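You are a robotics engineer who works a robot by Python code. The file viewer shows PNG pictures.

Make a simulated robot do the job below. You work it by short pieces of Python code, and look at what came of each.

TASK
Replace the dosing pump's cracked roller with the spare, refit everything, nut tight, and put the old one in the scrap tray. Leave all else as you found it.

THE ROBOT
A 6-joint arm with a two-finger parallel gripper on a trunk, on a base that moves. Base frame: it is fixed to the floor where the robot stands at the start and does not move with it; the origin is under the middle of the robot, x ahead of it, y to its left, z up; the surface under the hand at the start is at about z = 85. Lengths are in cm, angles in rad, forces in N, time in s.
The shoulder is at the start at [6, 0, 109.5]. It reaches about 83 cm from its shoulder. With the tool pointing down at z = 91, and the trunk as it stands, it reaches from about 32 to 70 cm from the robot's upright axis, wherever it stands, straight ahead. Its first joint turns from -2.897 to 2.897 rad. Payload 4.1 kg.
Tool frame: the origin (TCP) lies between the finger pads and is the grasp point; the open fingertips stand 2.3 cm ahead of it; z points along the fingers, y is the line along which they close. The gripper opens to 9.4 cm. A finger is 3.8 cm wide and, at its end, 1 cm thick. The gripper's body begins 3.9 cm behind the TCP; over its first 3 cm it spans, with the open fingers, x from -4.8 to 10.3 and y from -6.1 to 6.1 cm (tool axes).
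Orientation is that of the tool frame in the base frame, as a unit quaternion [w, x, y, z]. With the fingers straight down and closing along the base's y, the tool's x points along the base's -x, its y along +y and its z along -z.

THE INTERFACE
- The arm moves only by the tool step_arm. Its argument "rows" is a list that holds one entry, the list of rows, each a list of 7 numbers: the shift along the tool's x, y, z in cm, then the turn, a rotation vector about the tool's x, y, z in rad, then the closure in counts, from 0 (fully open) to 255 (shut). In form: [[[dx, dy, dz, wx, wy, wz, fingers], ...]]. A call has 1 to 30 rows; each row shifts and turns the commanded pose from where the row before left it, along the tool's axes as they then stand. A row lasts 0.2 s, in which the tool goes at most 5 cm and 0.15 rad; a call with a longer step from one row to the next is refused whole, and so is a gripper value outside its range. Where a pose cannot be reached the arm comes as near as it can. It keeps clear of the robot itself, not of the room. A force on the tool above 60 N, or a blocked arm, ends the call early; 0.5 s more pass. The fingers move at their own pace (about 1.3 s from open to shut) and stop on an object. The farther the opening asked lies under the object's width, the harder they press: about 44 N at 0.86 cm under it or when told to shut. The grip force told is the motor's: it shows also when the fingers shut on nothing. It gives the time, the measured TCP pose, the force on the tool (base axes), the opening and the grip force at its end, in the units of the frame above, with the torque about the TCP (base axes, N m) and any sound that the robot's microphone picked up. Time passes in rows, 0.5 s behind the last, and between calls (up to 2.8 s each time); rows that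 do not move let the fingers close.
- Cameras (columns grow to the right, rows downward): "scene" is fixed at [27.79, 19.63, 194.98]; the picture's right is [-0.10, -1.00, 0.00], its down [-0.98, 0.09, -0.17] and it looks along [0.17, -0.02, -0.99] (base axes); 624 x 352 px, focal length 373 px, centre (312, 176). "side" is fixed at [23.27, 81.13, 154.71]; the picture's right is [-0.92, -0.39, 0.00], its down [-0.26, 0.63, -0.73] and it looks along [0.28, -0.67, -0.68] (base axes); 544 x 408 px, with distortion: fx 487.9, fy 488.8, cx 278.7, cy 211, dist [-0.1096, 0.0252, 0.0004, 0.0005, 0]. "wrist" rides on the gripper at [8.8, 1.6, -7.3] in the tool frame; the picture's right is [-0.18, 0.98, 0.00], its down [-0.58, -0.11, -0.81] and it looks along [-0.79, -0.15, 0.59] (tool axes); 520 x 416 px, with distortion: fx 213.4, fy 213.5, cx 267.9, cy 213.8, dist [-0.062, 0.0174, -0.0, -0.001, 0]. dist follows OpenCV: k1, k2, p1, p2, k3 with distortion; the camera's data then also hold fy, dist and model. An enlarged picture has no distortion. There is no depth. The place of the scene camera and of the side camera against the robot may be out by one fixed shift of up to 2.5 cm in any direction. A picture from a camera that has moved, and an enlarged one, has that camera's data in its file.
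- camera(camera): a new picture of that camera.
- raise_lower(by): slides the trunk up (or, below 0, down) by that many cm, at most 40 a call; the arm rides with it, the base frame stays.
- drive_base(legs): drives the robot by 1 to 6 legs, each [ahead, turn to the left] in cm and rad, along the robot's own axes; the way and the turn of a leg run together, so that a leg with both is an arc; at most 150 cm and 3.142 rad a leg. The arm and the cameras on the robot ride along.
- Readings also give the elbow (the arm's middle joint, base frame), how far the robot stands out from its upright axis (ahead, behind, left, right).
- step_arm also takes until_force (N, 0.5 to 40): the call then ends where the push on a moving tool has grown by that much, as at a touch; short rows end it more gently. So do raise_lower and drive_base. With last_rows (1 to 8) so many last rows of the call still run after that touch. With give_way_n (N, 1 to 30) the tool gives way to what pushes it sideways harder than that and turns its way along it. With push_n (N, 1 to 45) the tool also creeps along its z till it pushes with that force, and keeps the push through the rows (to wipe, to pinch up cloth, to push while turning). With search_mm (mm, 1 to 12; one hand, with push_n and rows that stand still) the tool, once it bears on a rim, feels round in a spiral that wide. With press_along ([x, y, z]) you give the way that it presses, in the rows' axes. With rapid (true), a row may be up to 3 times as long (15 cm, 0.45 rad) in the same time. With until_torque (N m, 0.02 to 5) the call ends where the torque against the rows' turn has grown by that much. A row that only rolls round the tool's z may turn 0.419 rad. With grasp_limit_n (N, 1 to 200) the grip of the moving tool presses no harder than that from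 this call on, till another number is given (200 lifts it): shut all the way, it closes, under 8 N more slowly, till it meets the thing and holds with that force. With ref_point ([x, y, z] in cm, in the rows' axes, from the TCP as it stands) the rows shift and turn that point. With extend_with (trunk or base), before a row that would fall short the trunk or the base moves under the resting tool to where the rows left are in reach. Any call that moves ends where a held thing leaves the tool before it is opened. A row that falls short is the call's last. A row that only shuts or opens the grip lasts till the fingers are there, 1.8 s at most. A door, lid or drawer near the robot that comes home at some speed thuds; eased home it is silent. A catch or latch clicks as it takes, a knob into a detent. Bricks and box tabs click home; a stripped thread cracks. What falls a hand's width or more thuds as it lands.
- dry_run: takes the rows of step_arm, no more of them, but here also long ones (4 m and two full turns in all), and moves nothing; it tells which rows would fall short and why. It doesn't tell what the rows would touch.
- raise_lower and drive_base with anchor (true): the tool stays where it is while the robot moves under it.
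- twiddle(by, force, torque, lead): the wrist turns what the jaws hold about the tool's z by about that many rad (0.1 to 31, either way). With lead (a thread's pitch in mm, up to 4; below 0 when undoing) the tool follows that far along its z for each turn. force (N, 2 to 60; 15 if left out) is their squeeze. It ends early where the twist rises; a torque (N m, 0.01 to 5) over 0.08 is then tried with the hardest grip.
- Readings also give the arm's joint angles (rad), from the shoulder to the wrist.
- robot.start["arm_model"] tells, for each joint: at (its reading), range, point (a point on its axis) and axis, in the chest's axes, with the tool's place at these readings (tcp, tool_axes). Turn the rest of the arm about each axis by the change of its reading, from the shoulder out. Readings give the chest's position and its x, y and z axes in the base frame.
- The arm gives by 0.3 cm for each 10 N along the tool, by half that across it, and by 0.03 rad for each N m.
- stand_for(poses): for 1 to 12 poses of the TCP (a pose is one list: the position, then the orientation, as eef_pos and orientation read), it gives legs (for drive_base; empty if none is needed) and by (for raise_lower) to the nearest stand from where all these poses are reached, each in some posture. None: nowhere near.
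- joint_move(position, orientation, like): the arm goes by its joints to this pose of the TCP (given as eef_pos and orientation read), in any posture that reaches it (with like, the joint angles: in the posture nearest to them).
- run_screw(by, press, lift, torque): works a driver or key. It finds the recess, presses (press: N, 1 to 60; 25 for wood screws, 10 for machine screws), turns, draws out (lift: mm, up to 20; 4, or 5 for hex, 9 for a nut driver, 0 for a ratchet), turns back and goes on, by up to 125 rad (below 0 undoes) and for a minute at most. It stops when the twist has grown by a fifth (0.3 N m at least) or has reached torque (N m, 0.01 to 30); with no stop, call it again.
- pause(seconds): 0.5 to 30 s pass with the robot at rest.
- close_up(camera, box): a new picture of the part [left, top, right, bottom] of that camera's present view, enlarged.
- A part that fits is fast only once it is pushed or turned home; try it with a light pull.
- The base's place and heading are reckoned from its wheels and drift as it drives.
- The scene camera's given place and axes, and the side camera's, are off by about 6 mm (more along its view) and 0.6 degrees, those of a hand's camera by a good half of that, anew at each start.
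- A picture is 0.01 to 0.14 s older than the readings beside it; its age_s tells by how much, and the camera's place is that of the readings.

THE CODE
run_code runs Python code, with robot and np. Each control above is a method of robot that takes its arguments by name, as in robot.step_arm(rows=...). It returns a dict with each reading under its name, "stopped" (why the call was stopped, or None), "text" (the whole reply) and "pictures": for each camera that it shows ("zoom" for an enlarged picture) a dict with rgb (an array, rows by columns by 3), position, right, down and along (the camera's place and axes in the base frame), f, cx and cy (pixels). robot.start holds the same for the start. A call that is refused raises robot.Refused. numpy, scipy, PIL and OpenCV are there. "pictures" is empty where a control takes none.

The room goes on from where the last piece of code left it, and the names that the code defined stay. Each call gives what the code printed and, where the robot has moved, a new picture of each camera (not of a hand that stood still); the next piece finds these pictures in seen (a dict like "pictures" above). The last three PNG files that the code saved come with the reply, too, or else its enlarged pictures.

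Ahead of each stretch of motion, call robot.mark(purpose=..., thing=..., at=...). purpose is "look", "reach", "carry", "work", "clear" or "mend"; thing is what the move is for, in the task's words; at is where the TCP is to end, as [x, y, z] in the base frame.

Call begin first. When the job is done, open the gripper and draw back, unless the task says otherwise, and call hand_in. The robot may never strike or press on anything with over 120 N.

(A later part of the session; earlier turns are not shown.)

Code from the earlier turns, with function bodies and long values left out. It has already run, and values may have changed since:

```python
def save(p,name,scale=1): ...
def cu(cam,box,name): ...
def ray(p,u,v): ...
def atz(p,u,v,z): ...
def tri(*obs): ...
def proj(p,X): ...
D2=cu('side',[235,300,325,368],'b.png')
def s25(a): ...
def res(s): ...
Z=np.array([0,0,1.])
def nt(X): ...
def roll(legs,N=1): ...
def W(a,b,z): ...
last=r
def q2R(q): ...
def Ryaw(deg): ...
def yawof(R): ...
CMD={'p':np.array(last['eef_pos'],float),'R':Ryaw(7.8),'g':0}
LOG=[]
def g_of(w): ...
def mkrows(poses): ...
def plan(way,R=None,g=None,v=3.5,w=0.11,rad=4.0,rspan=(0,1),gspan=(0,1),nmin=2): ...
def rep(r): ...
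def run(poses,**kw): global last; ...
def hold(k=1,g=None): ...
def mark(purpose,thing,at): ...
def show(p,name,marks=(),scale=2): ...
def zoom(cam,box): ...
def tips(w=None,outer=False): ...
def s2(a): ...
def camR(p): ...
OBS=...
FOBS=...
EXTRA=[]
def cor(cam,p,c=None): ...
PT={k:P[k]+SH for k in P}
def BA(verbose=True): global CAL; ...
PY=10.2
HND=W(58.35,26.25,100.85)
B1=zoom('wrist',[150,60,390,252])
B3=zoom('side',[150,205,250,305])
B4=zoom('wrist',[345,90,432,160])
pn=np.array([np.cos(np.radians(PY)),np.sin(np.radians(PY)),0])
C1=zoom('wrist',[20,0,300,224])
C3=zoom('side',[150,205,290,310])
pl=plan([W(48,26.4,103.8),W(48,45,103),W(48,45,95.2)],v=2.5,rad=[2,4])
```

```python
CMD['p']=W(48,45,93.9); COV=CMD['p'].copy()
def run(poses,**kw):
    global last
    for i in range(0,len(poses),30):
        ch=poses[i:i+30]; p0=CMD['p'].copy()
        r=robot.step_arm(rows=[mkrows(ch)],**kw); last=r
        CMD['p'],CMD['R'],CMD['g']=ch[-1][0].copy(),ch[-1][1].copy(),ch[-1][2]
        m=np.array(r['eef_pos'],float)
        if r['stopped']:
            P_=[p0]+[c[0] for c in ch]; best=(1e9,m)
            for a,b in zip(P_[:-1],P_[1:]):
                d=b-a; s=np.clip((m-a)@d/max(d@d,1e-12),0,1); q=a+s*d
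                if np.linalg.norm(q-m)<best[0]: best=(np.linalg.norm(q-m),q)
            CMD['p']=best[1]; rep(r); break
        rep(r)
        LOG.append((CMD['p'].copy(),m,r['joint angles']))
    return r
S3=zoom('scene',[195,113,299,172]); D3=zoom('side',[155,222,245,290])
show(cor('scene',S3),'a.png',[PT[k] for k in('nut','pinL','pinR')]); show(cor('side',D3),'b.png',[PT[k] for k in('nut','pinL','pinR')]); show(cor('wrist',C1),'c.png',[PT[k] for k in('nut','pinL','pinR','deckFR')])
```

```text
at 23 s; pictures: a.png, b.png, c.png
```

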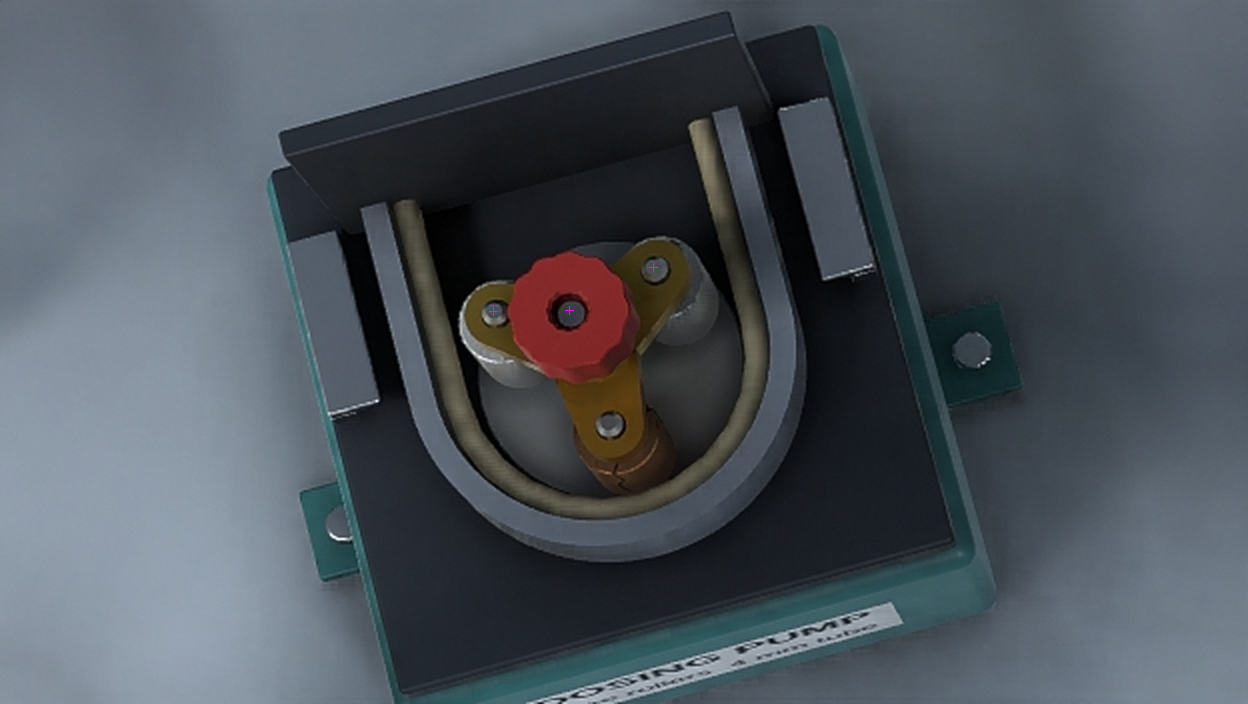

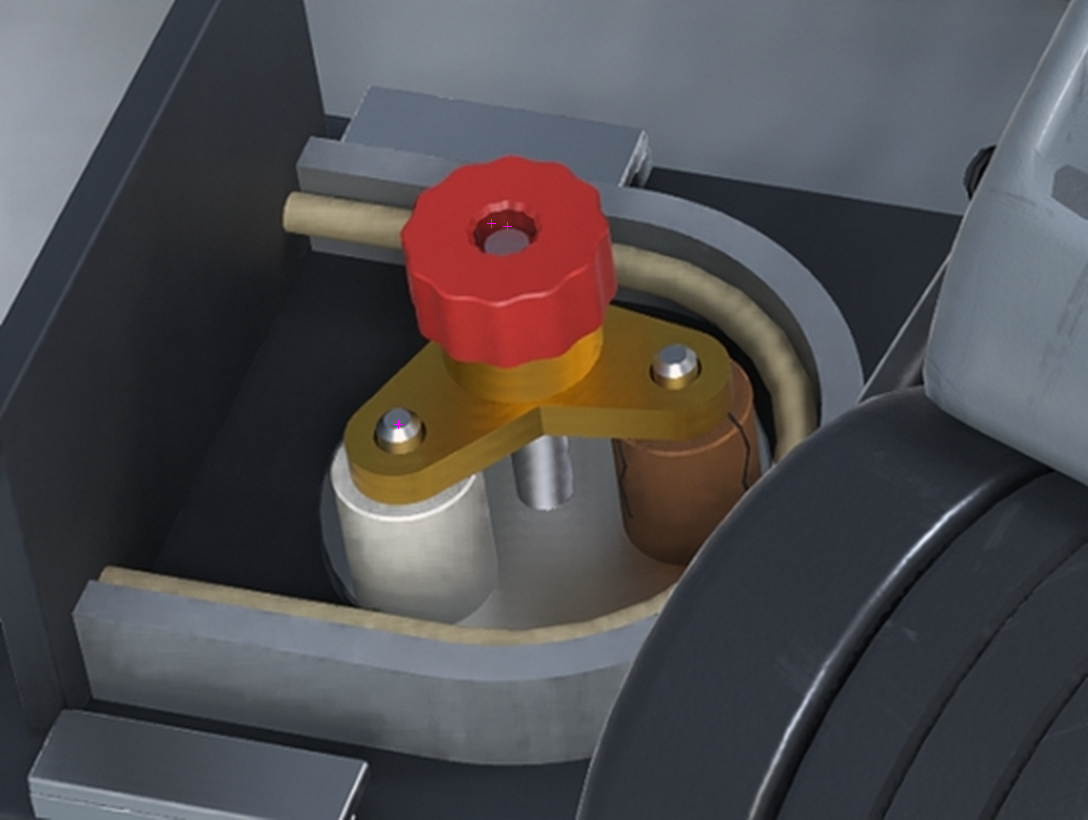

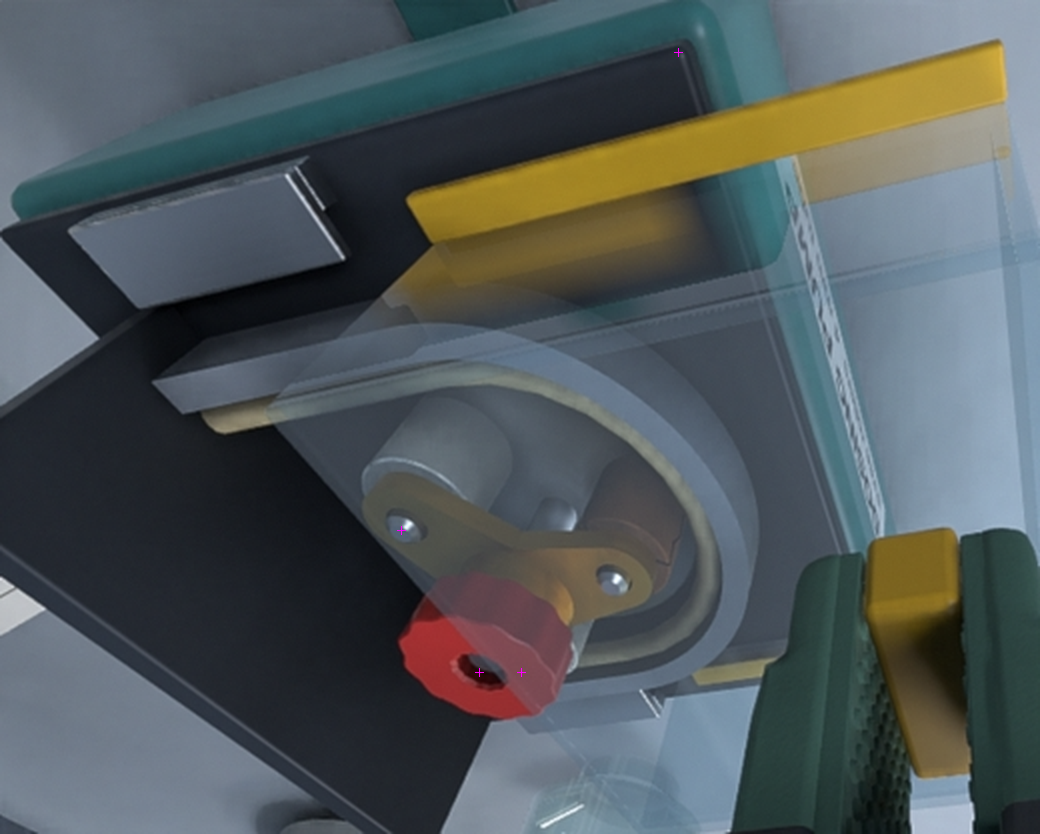

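```python
OBS=[o for o in OBS if not(o[2]=='pinL' and o[0]=='side')]
PT['pinF']=W(59.2,26.25,95.6); PT['raceL']=W(65.5,31,93.7); PT['raceR']=W(65.5,21.5,93.7)
OBS+=[('side',D3,'pinL',s2((397,417)),1),('side',D3,'pinF',s2((675,354)),1),('side',D3,'nut',s2((505,227)),1),('scene',S3,'pinF',s2((609,423)),1),
('wrist',C1,'pinR',s2((398,528)),1),('wrist',C1,'pinF',s2((611,584)),1),('wrist',C1,'nut',s2((480,672)),1),('wrist',B1,'pinR',s2((226,293)),1),('wrist',B4,'spare',s2((531,479)),2),('wrist',C1,'deckFR',s2((686,48)),2),
('scene',S3,'raceL',s2((360,209)),1),('side',D3,'raceL',s2((73,611)),1),('scene',S3,'raceR',s2((737,106)),1),('side',D3,'raceR',s2((311,138)),1),('wrist',C1,'raceR',s2((153,382)),1)]
FOBS+=[('wrist',B1,(1,1),s2((624,352)),1.5),('wrist',B1,(1,-1),s2((377,395)),1.5),('wrist',B1,(-1,-1),s2((446,582)),2),('side',B3,(-1,-1),s2((555,338)),1.5),('side',B3,(-1,1),s2((713,365)),1.5)]
EXTRA.append(lambda G:np.r_[((G('pinL')+G('pinR')+G('pinF'))/3-G('nut'))[:2]/.03,(G('pinF')[2]-G('pinL')[2])/.03,(G('raceL')[2]-G('raceR')[2])/.05])
BA()
def circ(c,r,z,N=24): return [np.array([c[0]+r*np.cos(a),c[1]+r*np.sin(a),z]) for a in np.arange(N)*2*np.pi/N]
def zfront(p,uv,c,r):
    o,d=ray(p,*s2(uv)); a=d[:2]@d[:2]; b=(o-c)[:2]@d[:2]; cc=(o-c)[:2]@(o-c)[:2]-r*r; s=(-b-np.sqrt(b*b-a*cc))/a; return (o+s*d)[2]
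q=cor('side',D3); sc=((PT['nut']-q['position'])@q['along'])/q['f']/2
print('nut d',210*sc,'hub d',160*sc,'roller d',145*sc,'pin',42*sc,'hole',50*sc,'shaft',56*sc*1.04)
print('nut top',zfront(q,(500,300),PT['nut'],1.4),'nut bot',zfront(q,(510,365),PT['nut'],1.42),'hub bot',zfront(q,(520,402),PT['nut'],1.1),'roller top',zfront(q,(405,520),PT['pinL'],1.0),'roller bot',zfront(q,(680,563),PT['pinF'],1.0))
print('spare bot',zfront(cor('side',D2),(550,496),PT['spare'],1.0))
print('tube',nt(atz(cor('scene',S3),*s2((630,493)),93.2)),'race in',nt(atz(cor('scene',S3),*s2((635,515)),93.7)))
```

```text
covFL [56.196 31.531 98.144] [0.06 0.07 0.1 ]
covFR [56.13  21.038 98.114] [0.05 0.05 0.11]
dBL [82.718 28.941 85.72 ] [0.19 0.18 0.21]
dBR [ 79.527 -12.845  85.706] [0.23 0.24 0.22]
deckBL [68.67  32.914 91.769] [0.11 0.1  0.13]
deckFL [55.33  33.063 91.777] [0.07 0.08 0.12]
deckFR [55.203 19.556 91.903] [0.07 0.05 0.15]
flL [56.152 32.307 92.403] [0.13 0.09 0.18]
flR [56.102 20.282 92.242] [0.09 0.09 0.18]
hBL [59.005 28.208 99.977] [0.06 0.07 0.11]
hBR [58.942 24.271 99.89 ] [0.05 0.05 0.11]
hFL [57.695 28.243 99.971] [0.06 0.06 0.11]
hFR [57.721 24.291 99.992] [0.05 0.05 0.11]
nut [61.439 26.239 97.66 ] [0.03 0.04 0.07]
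pinF [59.23  26.245 95.594] [0.04 0.04 0.07]
pinL [62.569 28.14  95.597] [0.05 0.05 0.08]
pinR [62.554 24.286 95.557] [0.05 0.05 0.09]
raceL [66.495 30.816 93.703] [0.06 0.07 0.09]
raceR [66.417 21.622 93.696] [0.06 0.05 0.08]
rod [ 68.593 -44.462  99.702] [0.33 0.41 0.53]
spare [46.092 32.936 87.271] [0.07 0.06 0.1 ]
stir [73.698 -8.88  85.986] [0.2  0.19 0.32]
tBL [45.113  7.826 85.714] [0.18 0.2  0.22]
tTL [ 60.36    7.869 111.391] [0.17 0.21 0.23]
tTR [ 60.203 -34.111 111.384] [0.25 0.31 0.24]
wallBL [67.176 31.476 98.152] [0.07 0.08 0.1 ]
wallBR [67.092 20.953 98.173] [0.07 0.06 0.11]
CAL [-0.181  1.038  0.527 -0.313 -0.293 -0.009  0.006  0.003 -0.003  0.29
  0.424  0.055 -0.001  0.01  -0.013 -0.213 -0.369  0.053  0.001 -0.
  0.    -0.05   0.103 -0.001] rms 0.4719188026205717
nut d 2.8479462838281595 hub d 2.1698638352976456 roller d 1.9664391007384912 pin 0.5695892567656319 hole 0.6780824485305142 shaft 0.789830436048343
nut top 97.71253967194349 nut bot 96.43877391507183 hub bot 95.32822476624305 roller top 94.64093273584618 roller bot 92.3436323453405
spare bot 84.87074094268873
tube [58.145 26.469 93.2  ] race in [57.467 26.434 93.7  ]
at 23 s; pictures: none, as the robot has not moved
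```

```python
NUT=W(61.44,26.23,98.9)
mark('clear','pump cover',W(48,45,100))
r=run(hold(1,g_of(3.2)))
mark('reach','red nut',NUT)
pl=plan([W(48,45,103.5),W(61.44,26.23,105),W(61.44,26.23,101.5)],R=Ryaw(5.7),g=g_of(4.4),v=3,rad=[4,3],rspan=(.12,.92),gspan=(.1,.6),w=.13)
r=run(pl)
E1=zoom('wrist',[160,20,360,180]); show(cor('wrist',E1),'a.png',[PT[k] for k in('nut','pinL','pinR','pinF','raceL','raceR')]+tips())
E3=zoom('side',[155,205,255,280]); show(cor('side',E3),'b.png',tips(outer=True))
```

```text
t 23.3 meas [47.981 44.859 93.96 ] yaw 100.4 tilt [0. 0.] | cmd [48.  45.  93.9] 100.2 | F [-0.6  0.5  0.2] T [0.   0.   0.04] w 3.22 gf 0.1 stop: None
   > mean force: [-0.19, 0.1, 0.24]
   > joints allow a turn about the tool's z of: [3.316, -2.618]
t 27.4 meas [ 61.421  26.27  101.51 ] yaw 5.7 tilt [ 0.1  -0.13] | cmd [ 61.44  26.23 101.5 ] 5.7 | F [-0.1  0.8  0.5] T [ 0.02 -0.01  0.  ] w 4.42 gf 0.0 stop: None
   > joints allow a turn about the tool's z of: [2.094, -3.84]
at 27 s; pictures: scene, wrist, side, a.png, b.png
```

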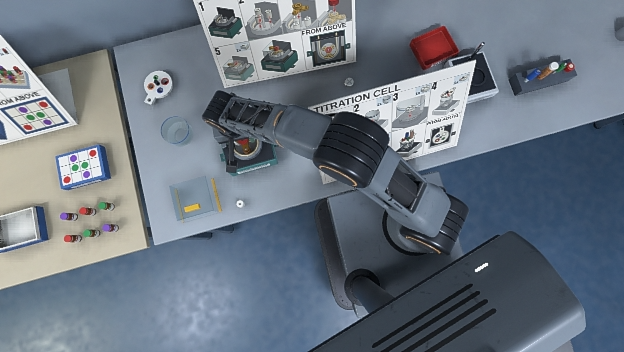

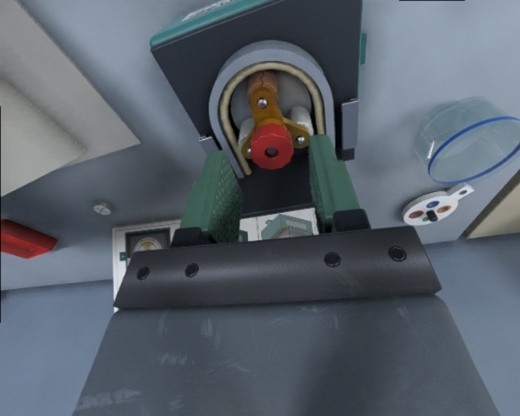

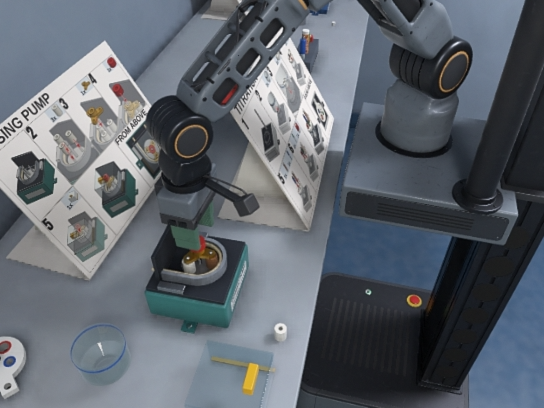

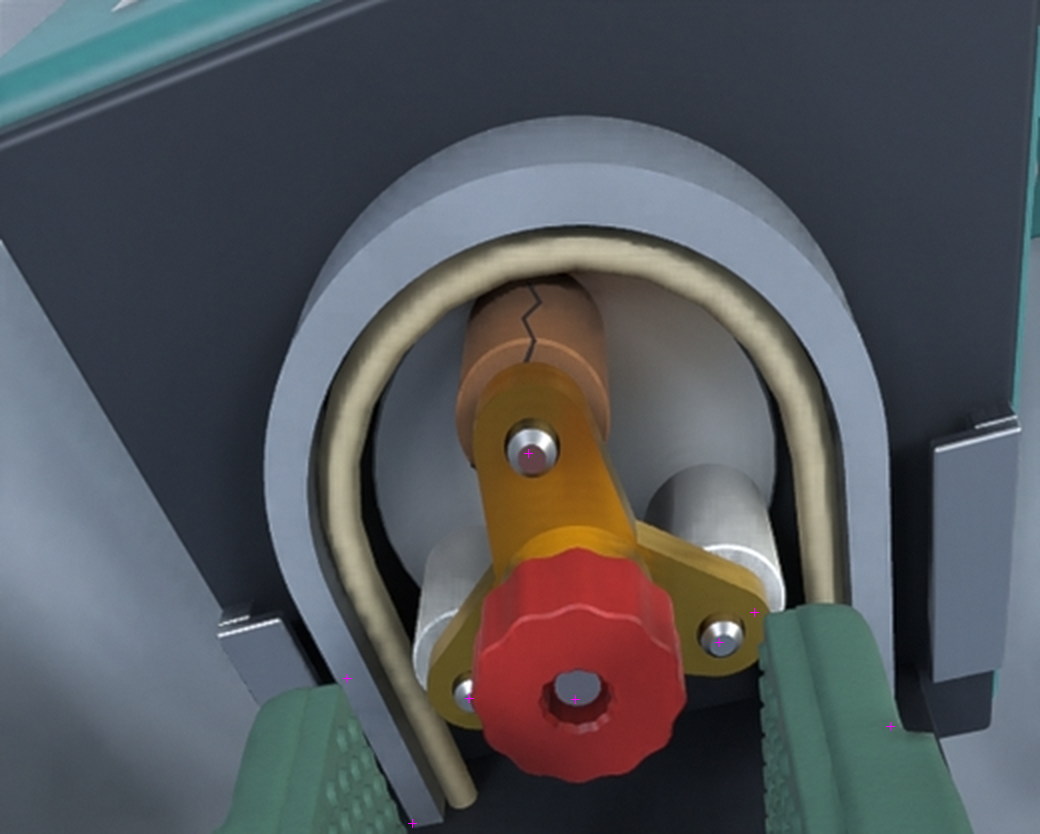

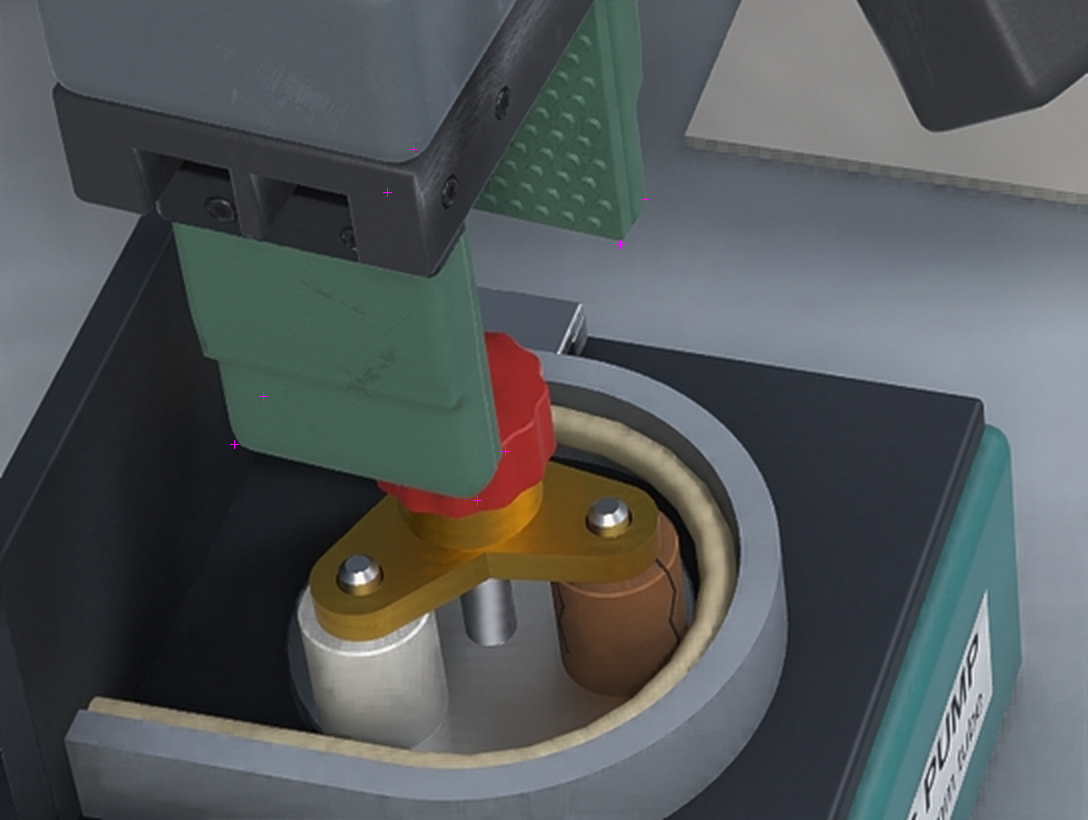

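```python
OBS+=[('wrist',E1,'pinF',s2((532,459)),1),('wrist',E1,'pinL',s2((723,644)),1),('wrist',E1,'nut',s2((578,701)),1)]
FOBS+=[('side',E3,(1,-1),s2((622,239)),1.5)]
BA(False)
for k in('nut','pinL','pinR','pinF','spare'): print(k,nt(PT[k]))
NUT=np.r_[PT['nut'][:2],98.9]
r=run(plan([NUT],g=g_of(3.7),v=1.0))
mark('work','red nut (unscrew it)',NUT)
r=robot.twiddle(by=-6.28,force=20,torque=1.0,lead=-1.5); last=r; print(r['text']); rep(r)
F1=zoom('wrist',[170,70,370,230]); show(F1,'a.png')
F3=zoom('side',[155,205,255,280]); show(F3,'b.png')
```

```text
CAL [-0.305  1.03   0.605 -0.316 -0.322  0.026  0.006  0.002 -0.003  0.279
  0.463  0.026 -0.     0.008 -0.013 -0.179 -0.358  0.058  0.002 -0.002
  0.    -0.039  0.105 -0.001] rms 0.4796332121948353
nut [61.47  26.249 97.657]
pinL [62.598 28.163 95.604]
pinR [62.58  24.284 95.562]
pinF [59.269 26.255 95.599]
spare [46.112 32.955 87.243]
t 28.5 meas [61.37  26.269 98.9  ] yaw 5.7 tilt [ 0.1  -0.13] | cmd [61.47  26.249 98.9  ] 5.7 | F [-0.2 -0.1 -1.2] T [-0.01  0.03  0.01] w 3.84 gf 0.1 stop: None
   > joints allow a turn about the tool's z of: [2.094, -3.84]
time_s: 43.4
eef_pos: [55.51, 37.14, 99.11]
orientation: [-0.001, 0.999, 0.047, -0.002]
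wrist_force: [0.0, 1.5, 0.2]
mean force: [-0.02, -0.36, 0.19]
ft_torque: [0.01, 0.02, 0.03]
gripper_width: 4.25
grasp_force: 0.1
joint angles: [-0.862, 0.705, 0.0, 1.607, 0.007, 0.827, -2.241]
elbow: [41.03, 14.51, 136.89]
trunk travel left (down, up): [-58.5, 0.5]
robot x, y, heading: [22.34, -5.68, 0.134]
stands out: [50.2, 26.4, 43.9, 26.8]
chest position: [22.4, -5.95, 115.42]
chest axes: [[0.9909, 0.1347, 0.0], [-0.1347, 0.9909, -0.0002], [0.0, 0.0002, 1.0]]
fingers rolled: -6.283
strokes: 3
t 43.4 meas [61.395 26.295 99.11 ] yaw -174.6 tilt [-0.21  0.15] | cmd [61.47  26.249 98.9  ] 5.7 | F [0.3 1.5 0.2] T [0.01 0.02 0.03] w 4.25 gf 0.1 stop: None
   > mean force: [-0.02, -0.36, 0.19]
   > fingers rolled: -6.283
   > strokes: 3
at 43 s; pictures: scene, wrist, side, a.png, b.png
```

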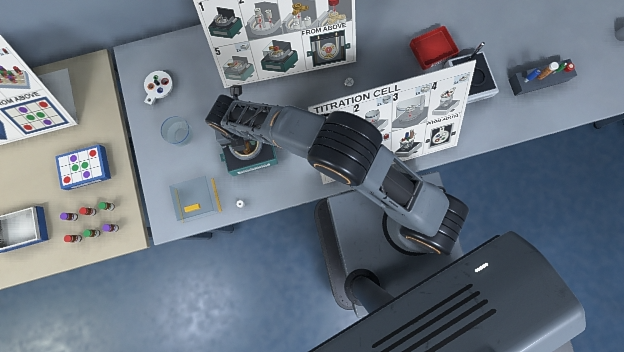

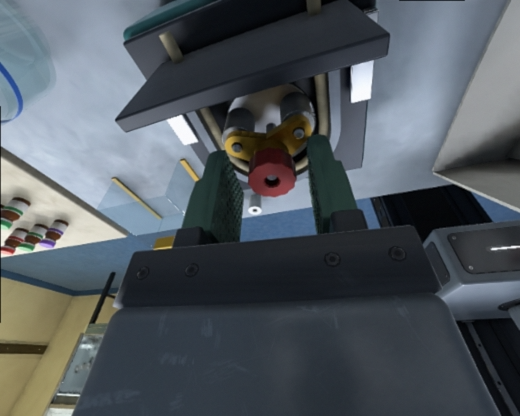

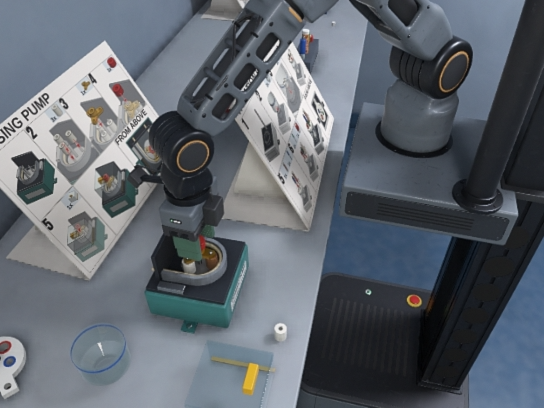

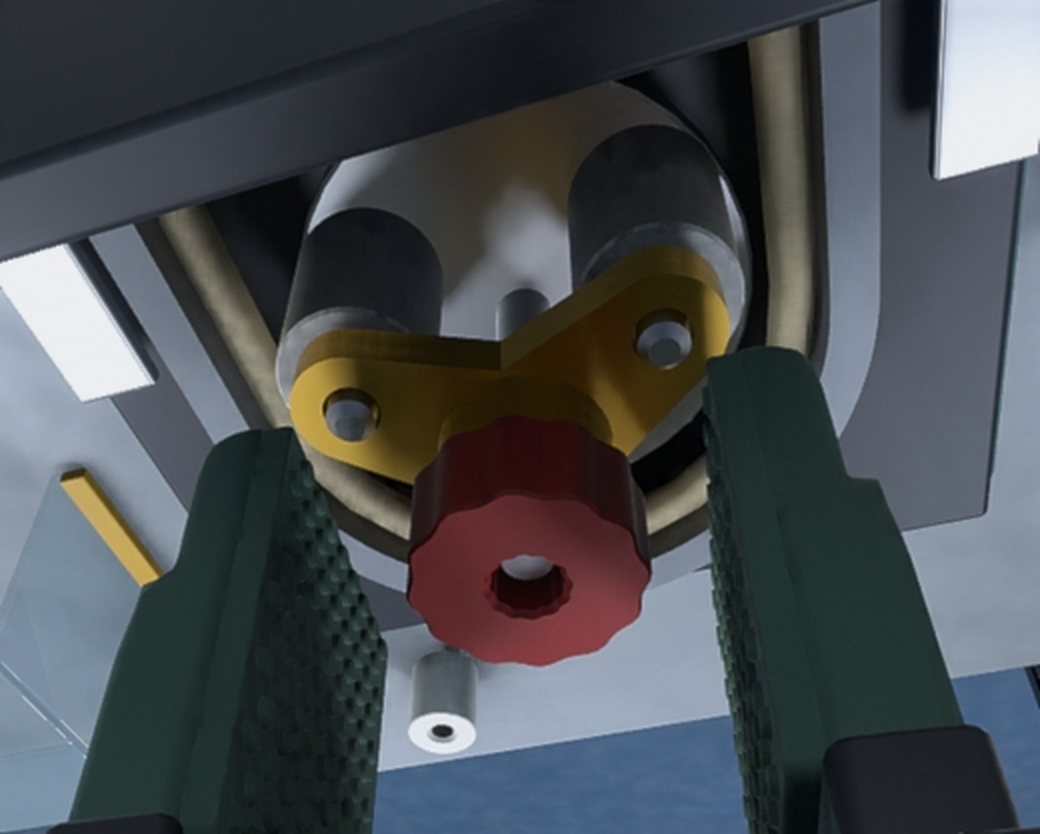

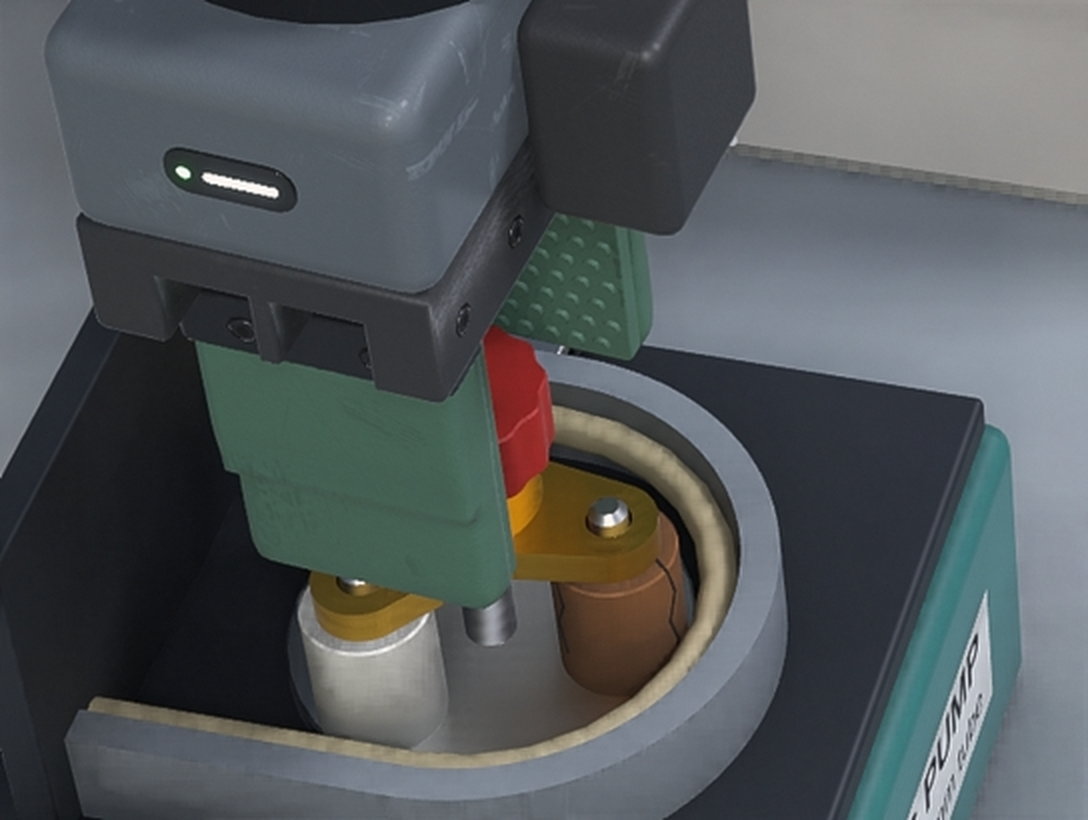

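```python
CMD['p']=np.r_[NUT[:2],99.05]; CMD['R']=Ryaw(185.5); CMD['g']=g_of(4.25)
F1['cmd']=(CMD['p'].copy(),CMD['R'].copy())
q=cor('wrist',F1)
def onaxis(p,uv,c):
    o,d=ray(p,*s2(uv)); s=((c-o)[:2]@d[:2])/(d[:2]@d[:2]); return nt(o+s*d)
print(onaxis(q,(528,592),PT['nut']),onaxis(q,(349,424),PT['pinL']),onaxis(q,(665,351),PT['pinR']),onaxis(q,(442,733),PT['spare']))
q=cor('wrist',E1)
print(onaxis(q,(578,701),PT['nut']),'shaft top',onaxis(q,(578,686),PT['nut']))
```

```text
[61.464 26.224 97.848] [62.588 28.145 95.576] [62.581 24.304 95.636] [46.068 32.834 87.236]
[61.472 26.257 97.655] shaft top [61.473 26.26  97.345]
at 43 s; pictures: none, as the robot has not moved
```

```python
mark('work','red nut (unscrew it)',np.r_[NUT[:2],99.8])
r=robot.twiddle(by=-28,force=15,torque=1.0,lead=-2.0); last=r; print(r['text']); rep(r)
F1=zoom('wrist',[170,70,370,230]); show(F1,'a.png')
F3=zoom('side',[155,205,255,280]); show(F3,'b.png')
```

```text
time_s: 100.3
eef_pos: [55.51, 37.22, 100.29]
orientation: [-0.001, 0.973, 0.229, -0.002]
wrist_force: [0.1, -0.6, 0.0]
ft_torque: [-0.01, -0.02, -0.01]
gripper_width: 2.66
grasp_force: 13.0
joint angles: [-0.862, 0.686, 0.0, 1.602, 0.005, 0.853, -2.609]
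elbow: [40.44, 13.76, 137.34]
trunk travel left (down, up): [-58.5, 0.5]
robot x, y, heading: [22.34, -5.68, 0.134]
stands out: [50.2, 26.4, 43.9, 26.8]
chest position: [22.4, -5.94, 115.42]
chest axes: [[0.9909, 0.1347, 0.0], [-0.1347, 0.9909, -0.0002], [0.0, 0.0002, 1.0]]
fingers rolled: -19.199
strokes: 7
stopped: it has come off its thread and is still held
t 100.3 meas [ 61.409  26.374 100.29 ] yaw -153.5 tilt [-0.23  0.1 ] | cmd [61.47  26.249 99.05 ] -174.5 | F [-0.  -0.6  0. ] T [-0.01 -0.02 -0.01] w 2.66 gf 13.0 stop: it has come off its thread and is still held
   > fingers rolled: -19.199
   > strokes: 7
   > stopped: it has come off its thread and is still held
at 100 s; pictures: scene, wrist, side, a.png, b.png
```

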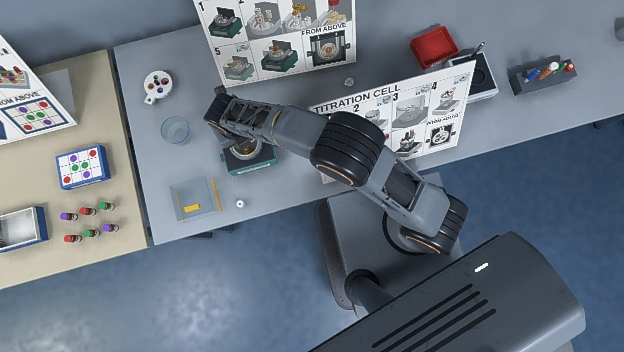

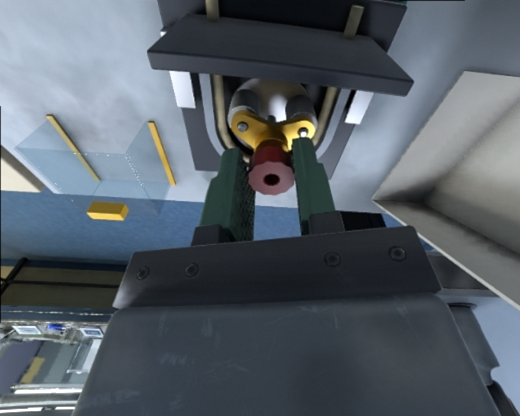

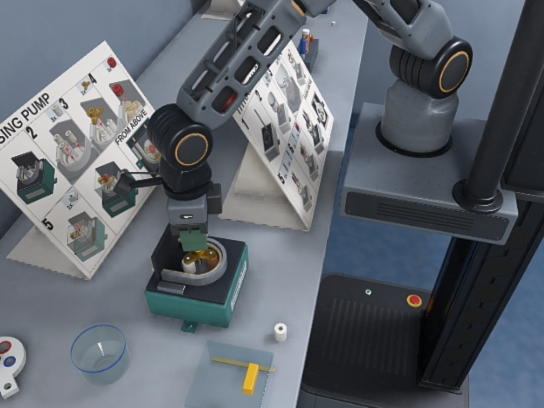

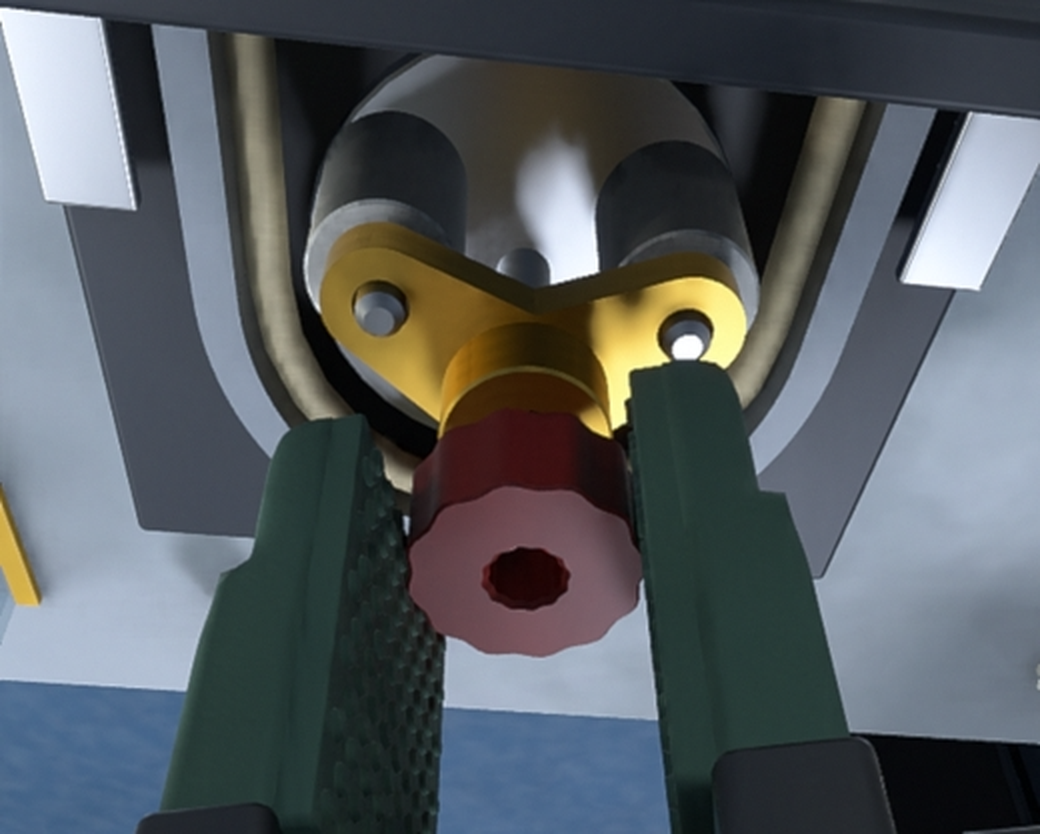

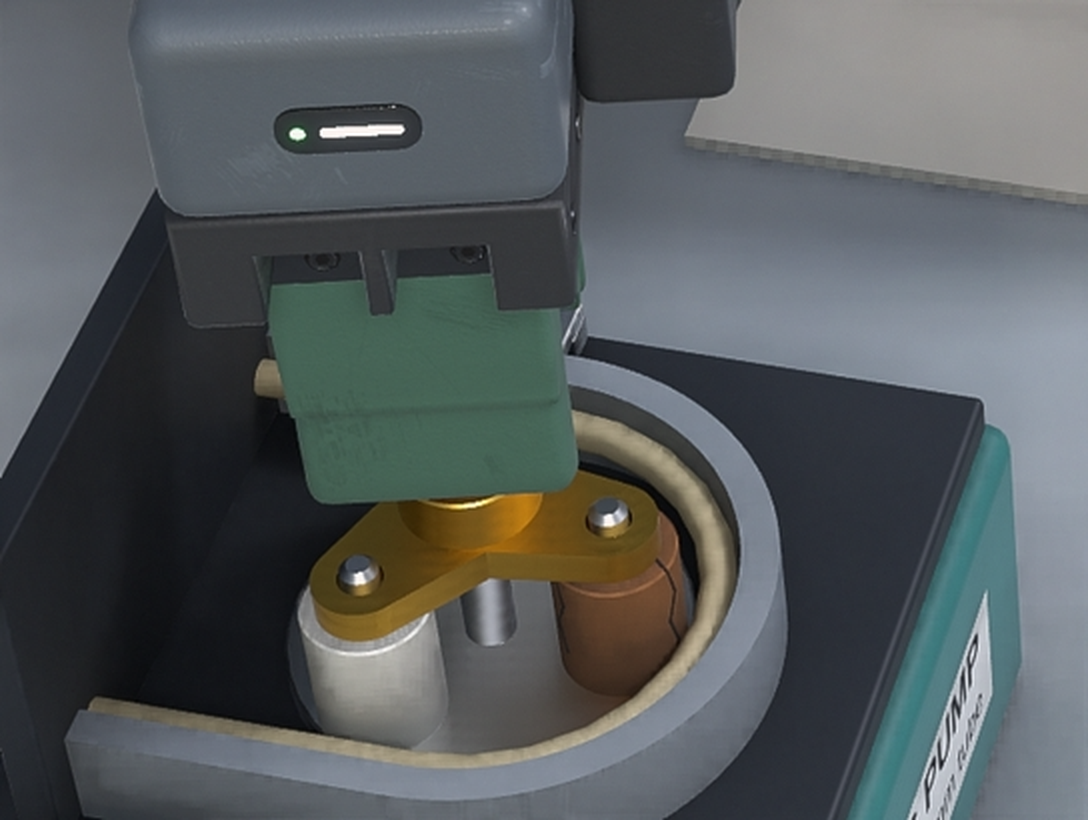

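```python
CMD['p']=np.r_[NUT[:2],100.29]; CMD['R']=Ryaw(206.5); CMD['g']=255
F1['cmd']=(CMD['p'].copy(),CMD['R'].copy()); q=cor('wrist',F1)
print(onaxis(q,(527,579),PT['nut']),onaxis(q,(378,320),PT['pinL']),onaxis(q,(687,346),PT['pinR']))
NP=W(46.5,25.5,87.3)
mark('carry','red nut (set it aside on the bench)',NP)
pl=plan([np.r_[NUT[:2],103.5],W(46.5,25.5,102),W(46.5,25.5,88.4)],R=Ryaw(100.2),v=2.5,rad=[1.5,5],rspan=(.07,.8),w=.14)
r=run(pl,grasp_limit_n=15)
r=run(plan([W(46.5,25.5,86.9)],v=0.15),until_force=2.5)
G1=zoom('wrist',[170,70,370,230]); show(G1,'a.png')
```

```text
[61.472 26.233 98.882] [62.596 28.141 95.779] [62.567 24.318 95.731]
t 105.0 meas [46.378 25.585 88.38 ] yaw 100.6 tilt [-0.48  0.04] | cmd [46.5 25.5 88.4] 100.2 | F [-0.2  0.4  0.6] T [ 0.04 -0.05  0.03] w 2.66 gf 12.4 stop: None
   > joints allow a turn about the tool's z of: [3.491, -2.443]
t 107.0 meas [46.469 25.639 87.7  ] yaw 100.6 tilt [-0.48  0.04] | cmd [46.5 25.5 87.7] 100.2 | F [-0.2 -0.8  0.3] T [-0.01  0.01 -0.02] w 2.66 gf 12.9 stop: stopped in row 8: the force on the tool changed by as much as was asked; the commanded pose now lies on the row's line, as far along as the tool got
   > joints allow a turn about the tool's z of: [3.491, -2.443]
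   > stopped in row 8: the force on the tool changed by as much as was asked; the commanded pose now lies on the row's line, as far along as the tool got
at 107 s; pictures: scene, wrist, side, a.png
```

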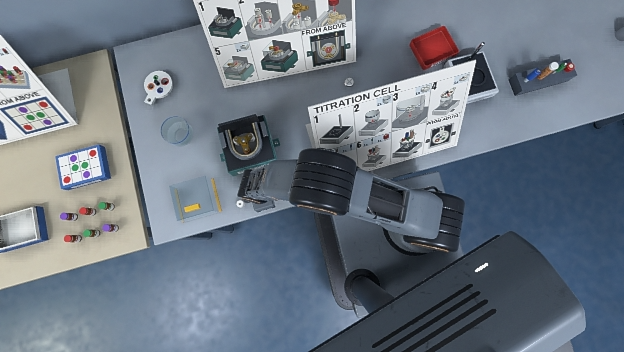

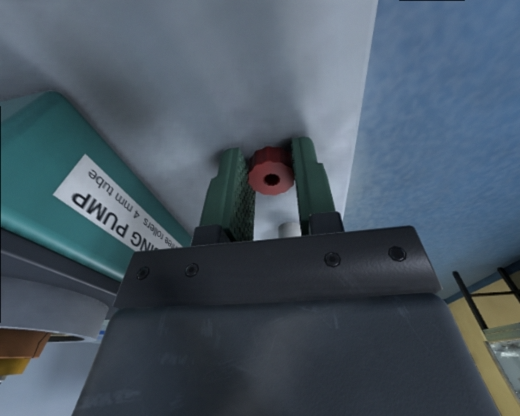

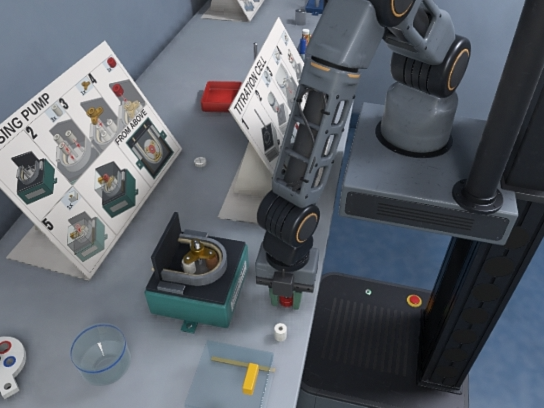

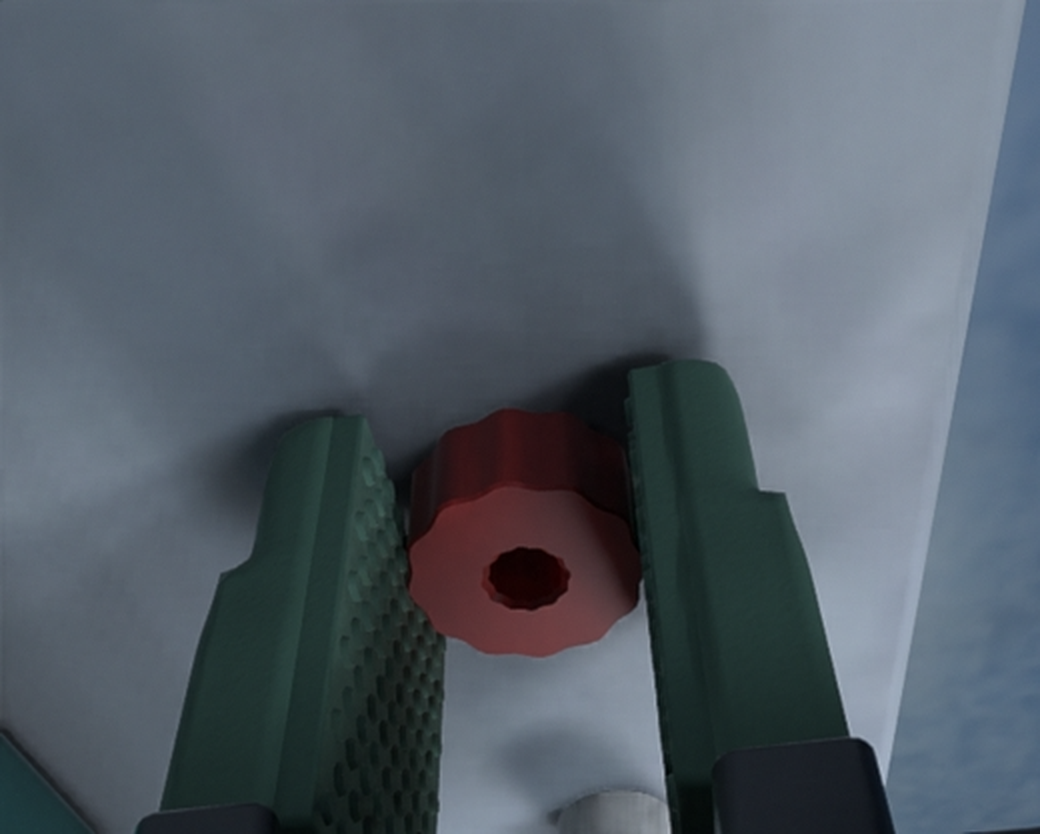

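```python
NP=CMD['p'].copy(); NPR=q2R(last['orientation'])
S4=zoom('scene',[195,113,299,172]); D4=zoom('side',[155,222,245,290])
mark('clear','red nut',W(46.5,25.5,95))
r=run(hold(1,g_of(4.0)))
CMD['R']=q2R(last['orientation'])
HUB=np.r_[NUT[:2],98.0]
mark('reach','brass spider plate',HUB)
r=run(plan([W(46.5,25.5,103),np.r_[NUT[:2],104],np.r_[NUT[:2],100.5]],R=Ryaw(PY),g=g_of(3.6),v=3,rad=[5,2],rspan=(.2,.92),w=.14))
H1=zoom('wrist',[170,40,370,200]); show(cor('wrist',H1),'a.png',[PT[k] for k in('pinL','pinR','pinF')]+[np.r_[NUT[:2],97.35]]+circ(NUT,1.1,96.45))
show(cor('side',D4),'b.png',circ(NUT,1.1,96.45)); show(S4,'c.png')
```

```text
t 107.8 meas [46.473 25.659 87.69 ] yaw 100.6 tilt [-0.48  0.04] | cmd [46.5 25.5 87.7] 100.2 | F [-0.2 -0.2 -0.2] T [-0.02 -0.02 -0.02] w 4.04 gf 0.0 stop: None
   > mean force: [-0.01, -0.27, 0.43]
   > joints allow a turn about the tool's z of: [3.491, -2.443]
t 111.9 meas [ 61.362  26.281 100.56 ] yaw 9.9 tilt [ 0.23 -0.02] | cmd [ 61.47   26.249 100.5  ] 10.2 | F [0.1 0.1 0.9] T [0.03 0.01 0.01] w 3.76 gf 0.0 stop: None
   > joints allow a turn about the tool's z of: [2.094, -3.84]
at 112 s; pictures: scene, wrist, side, a.png, b.png, c.png
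```

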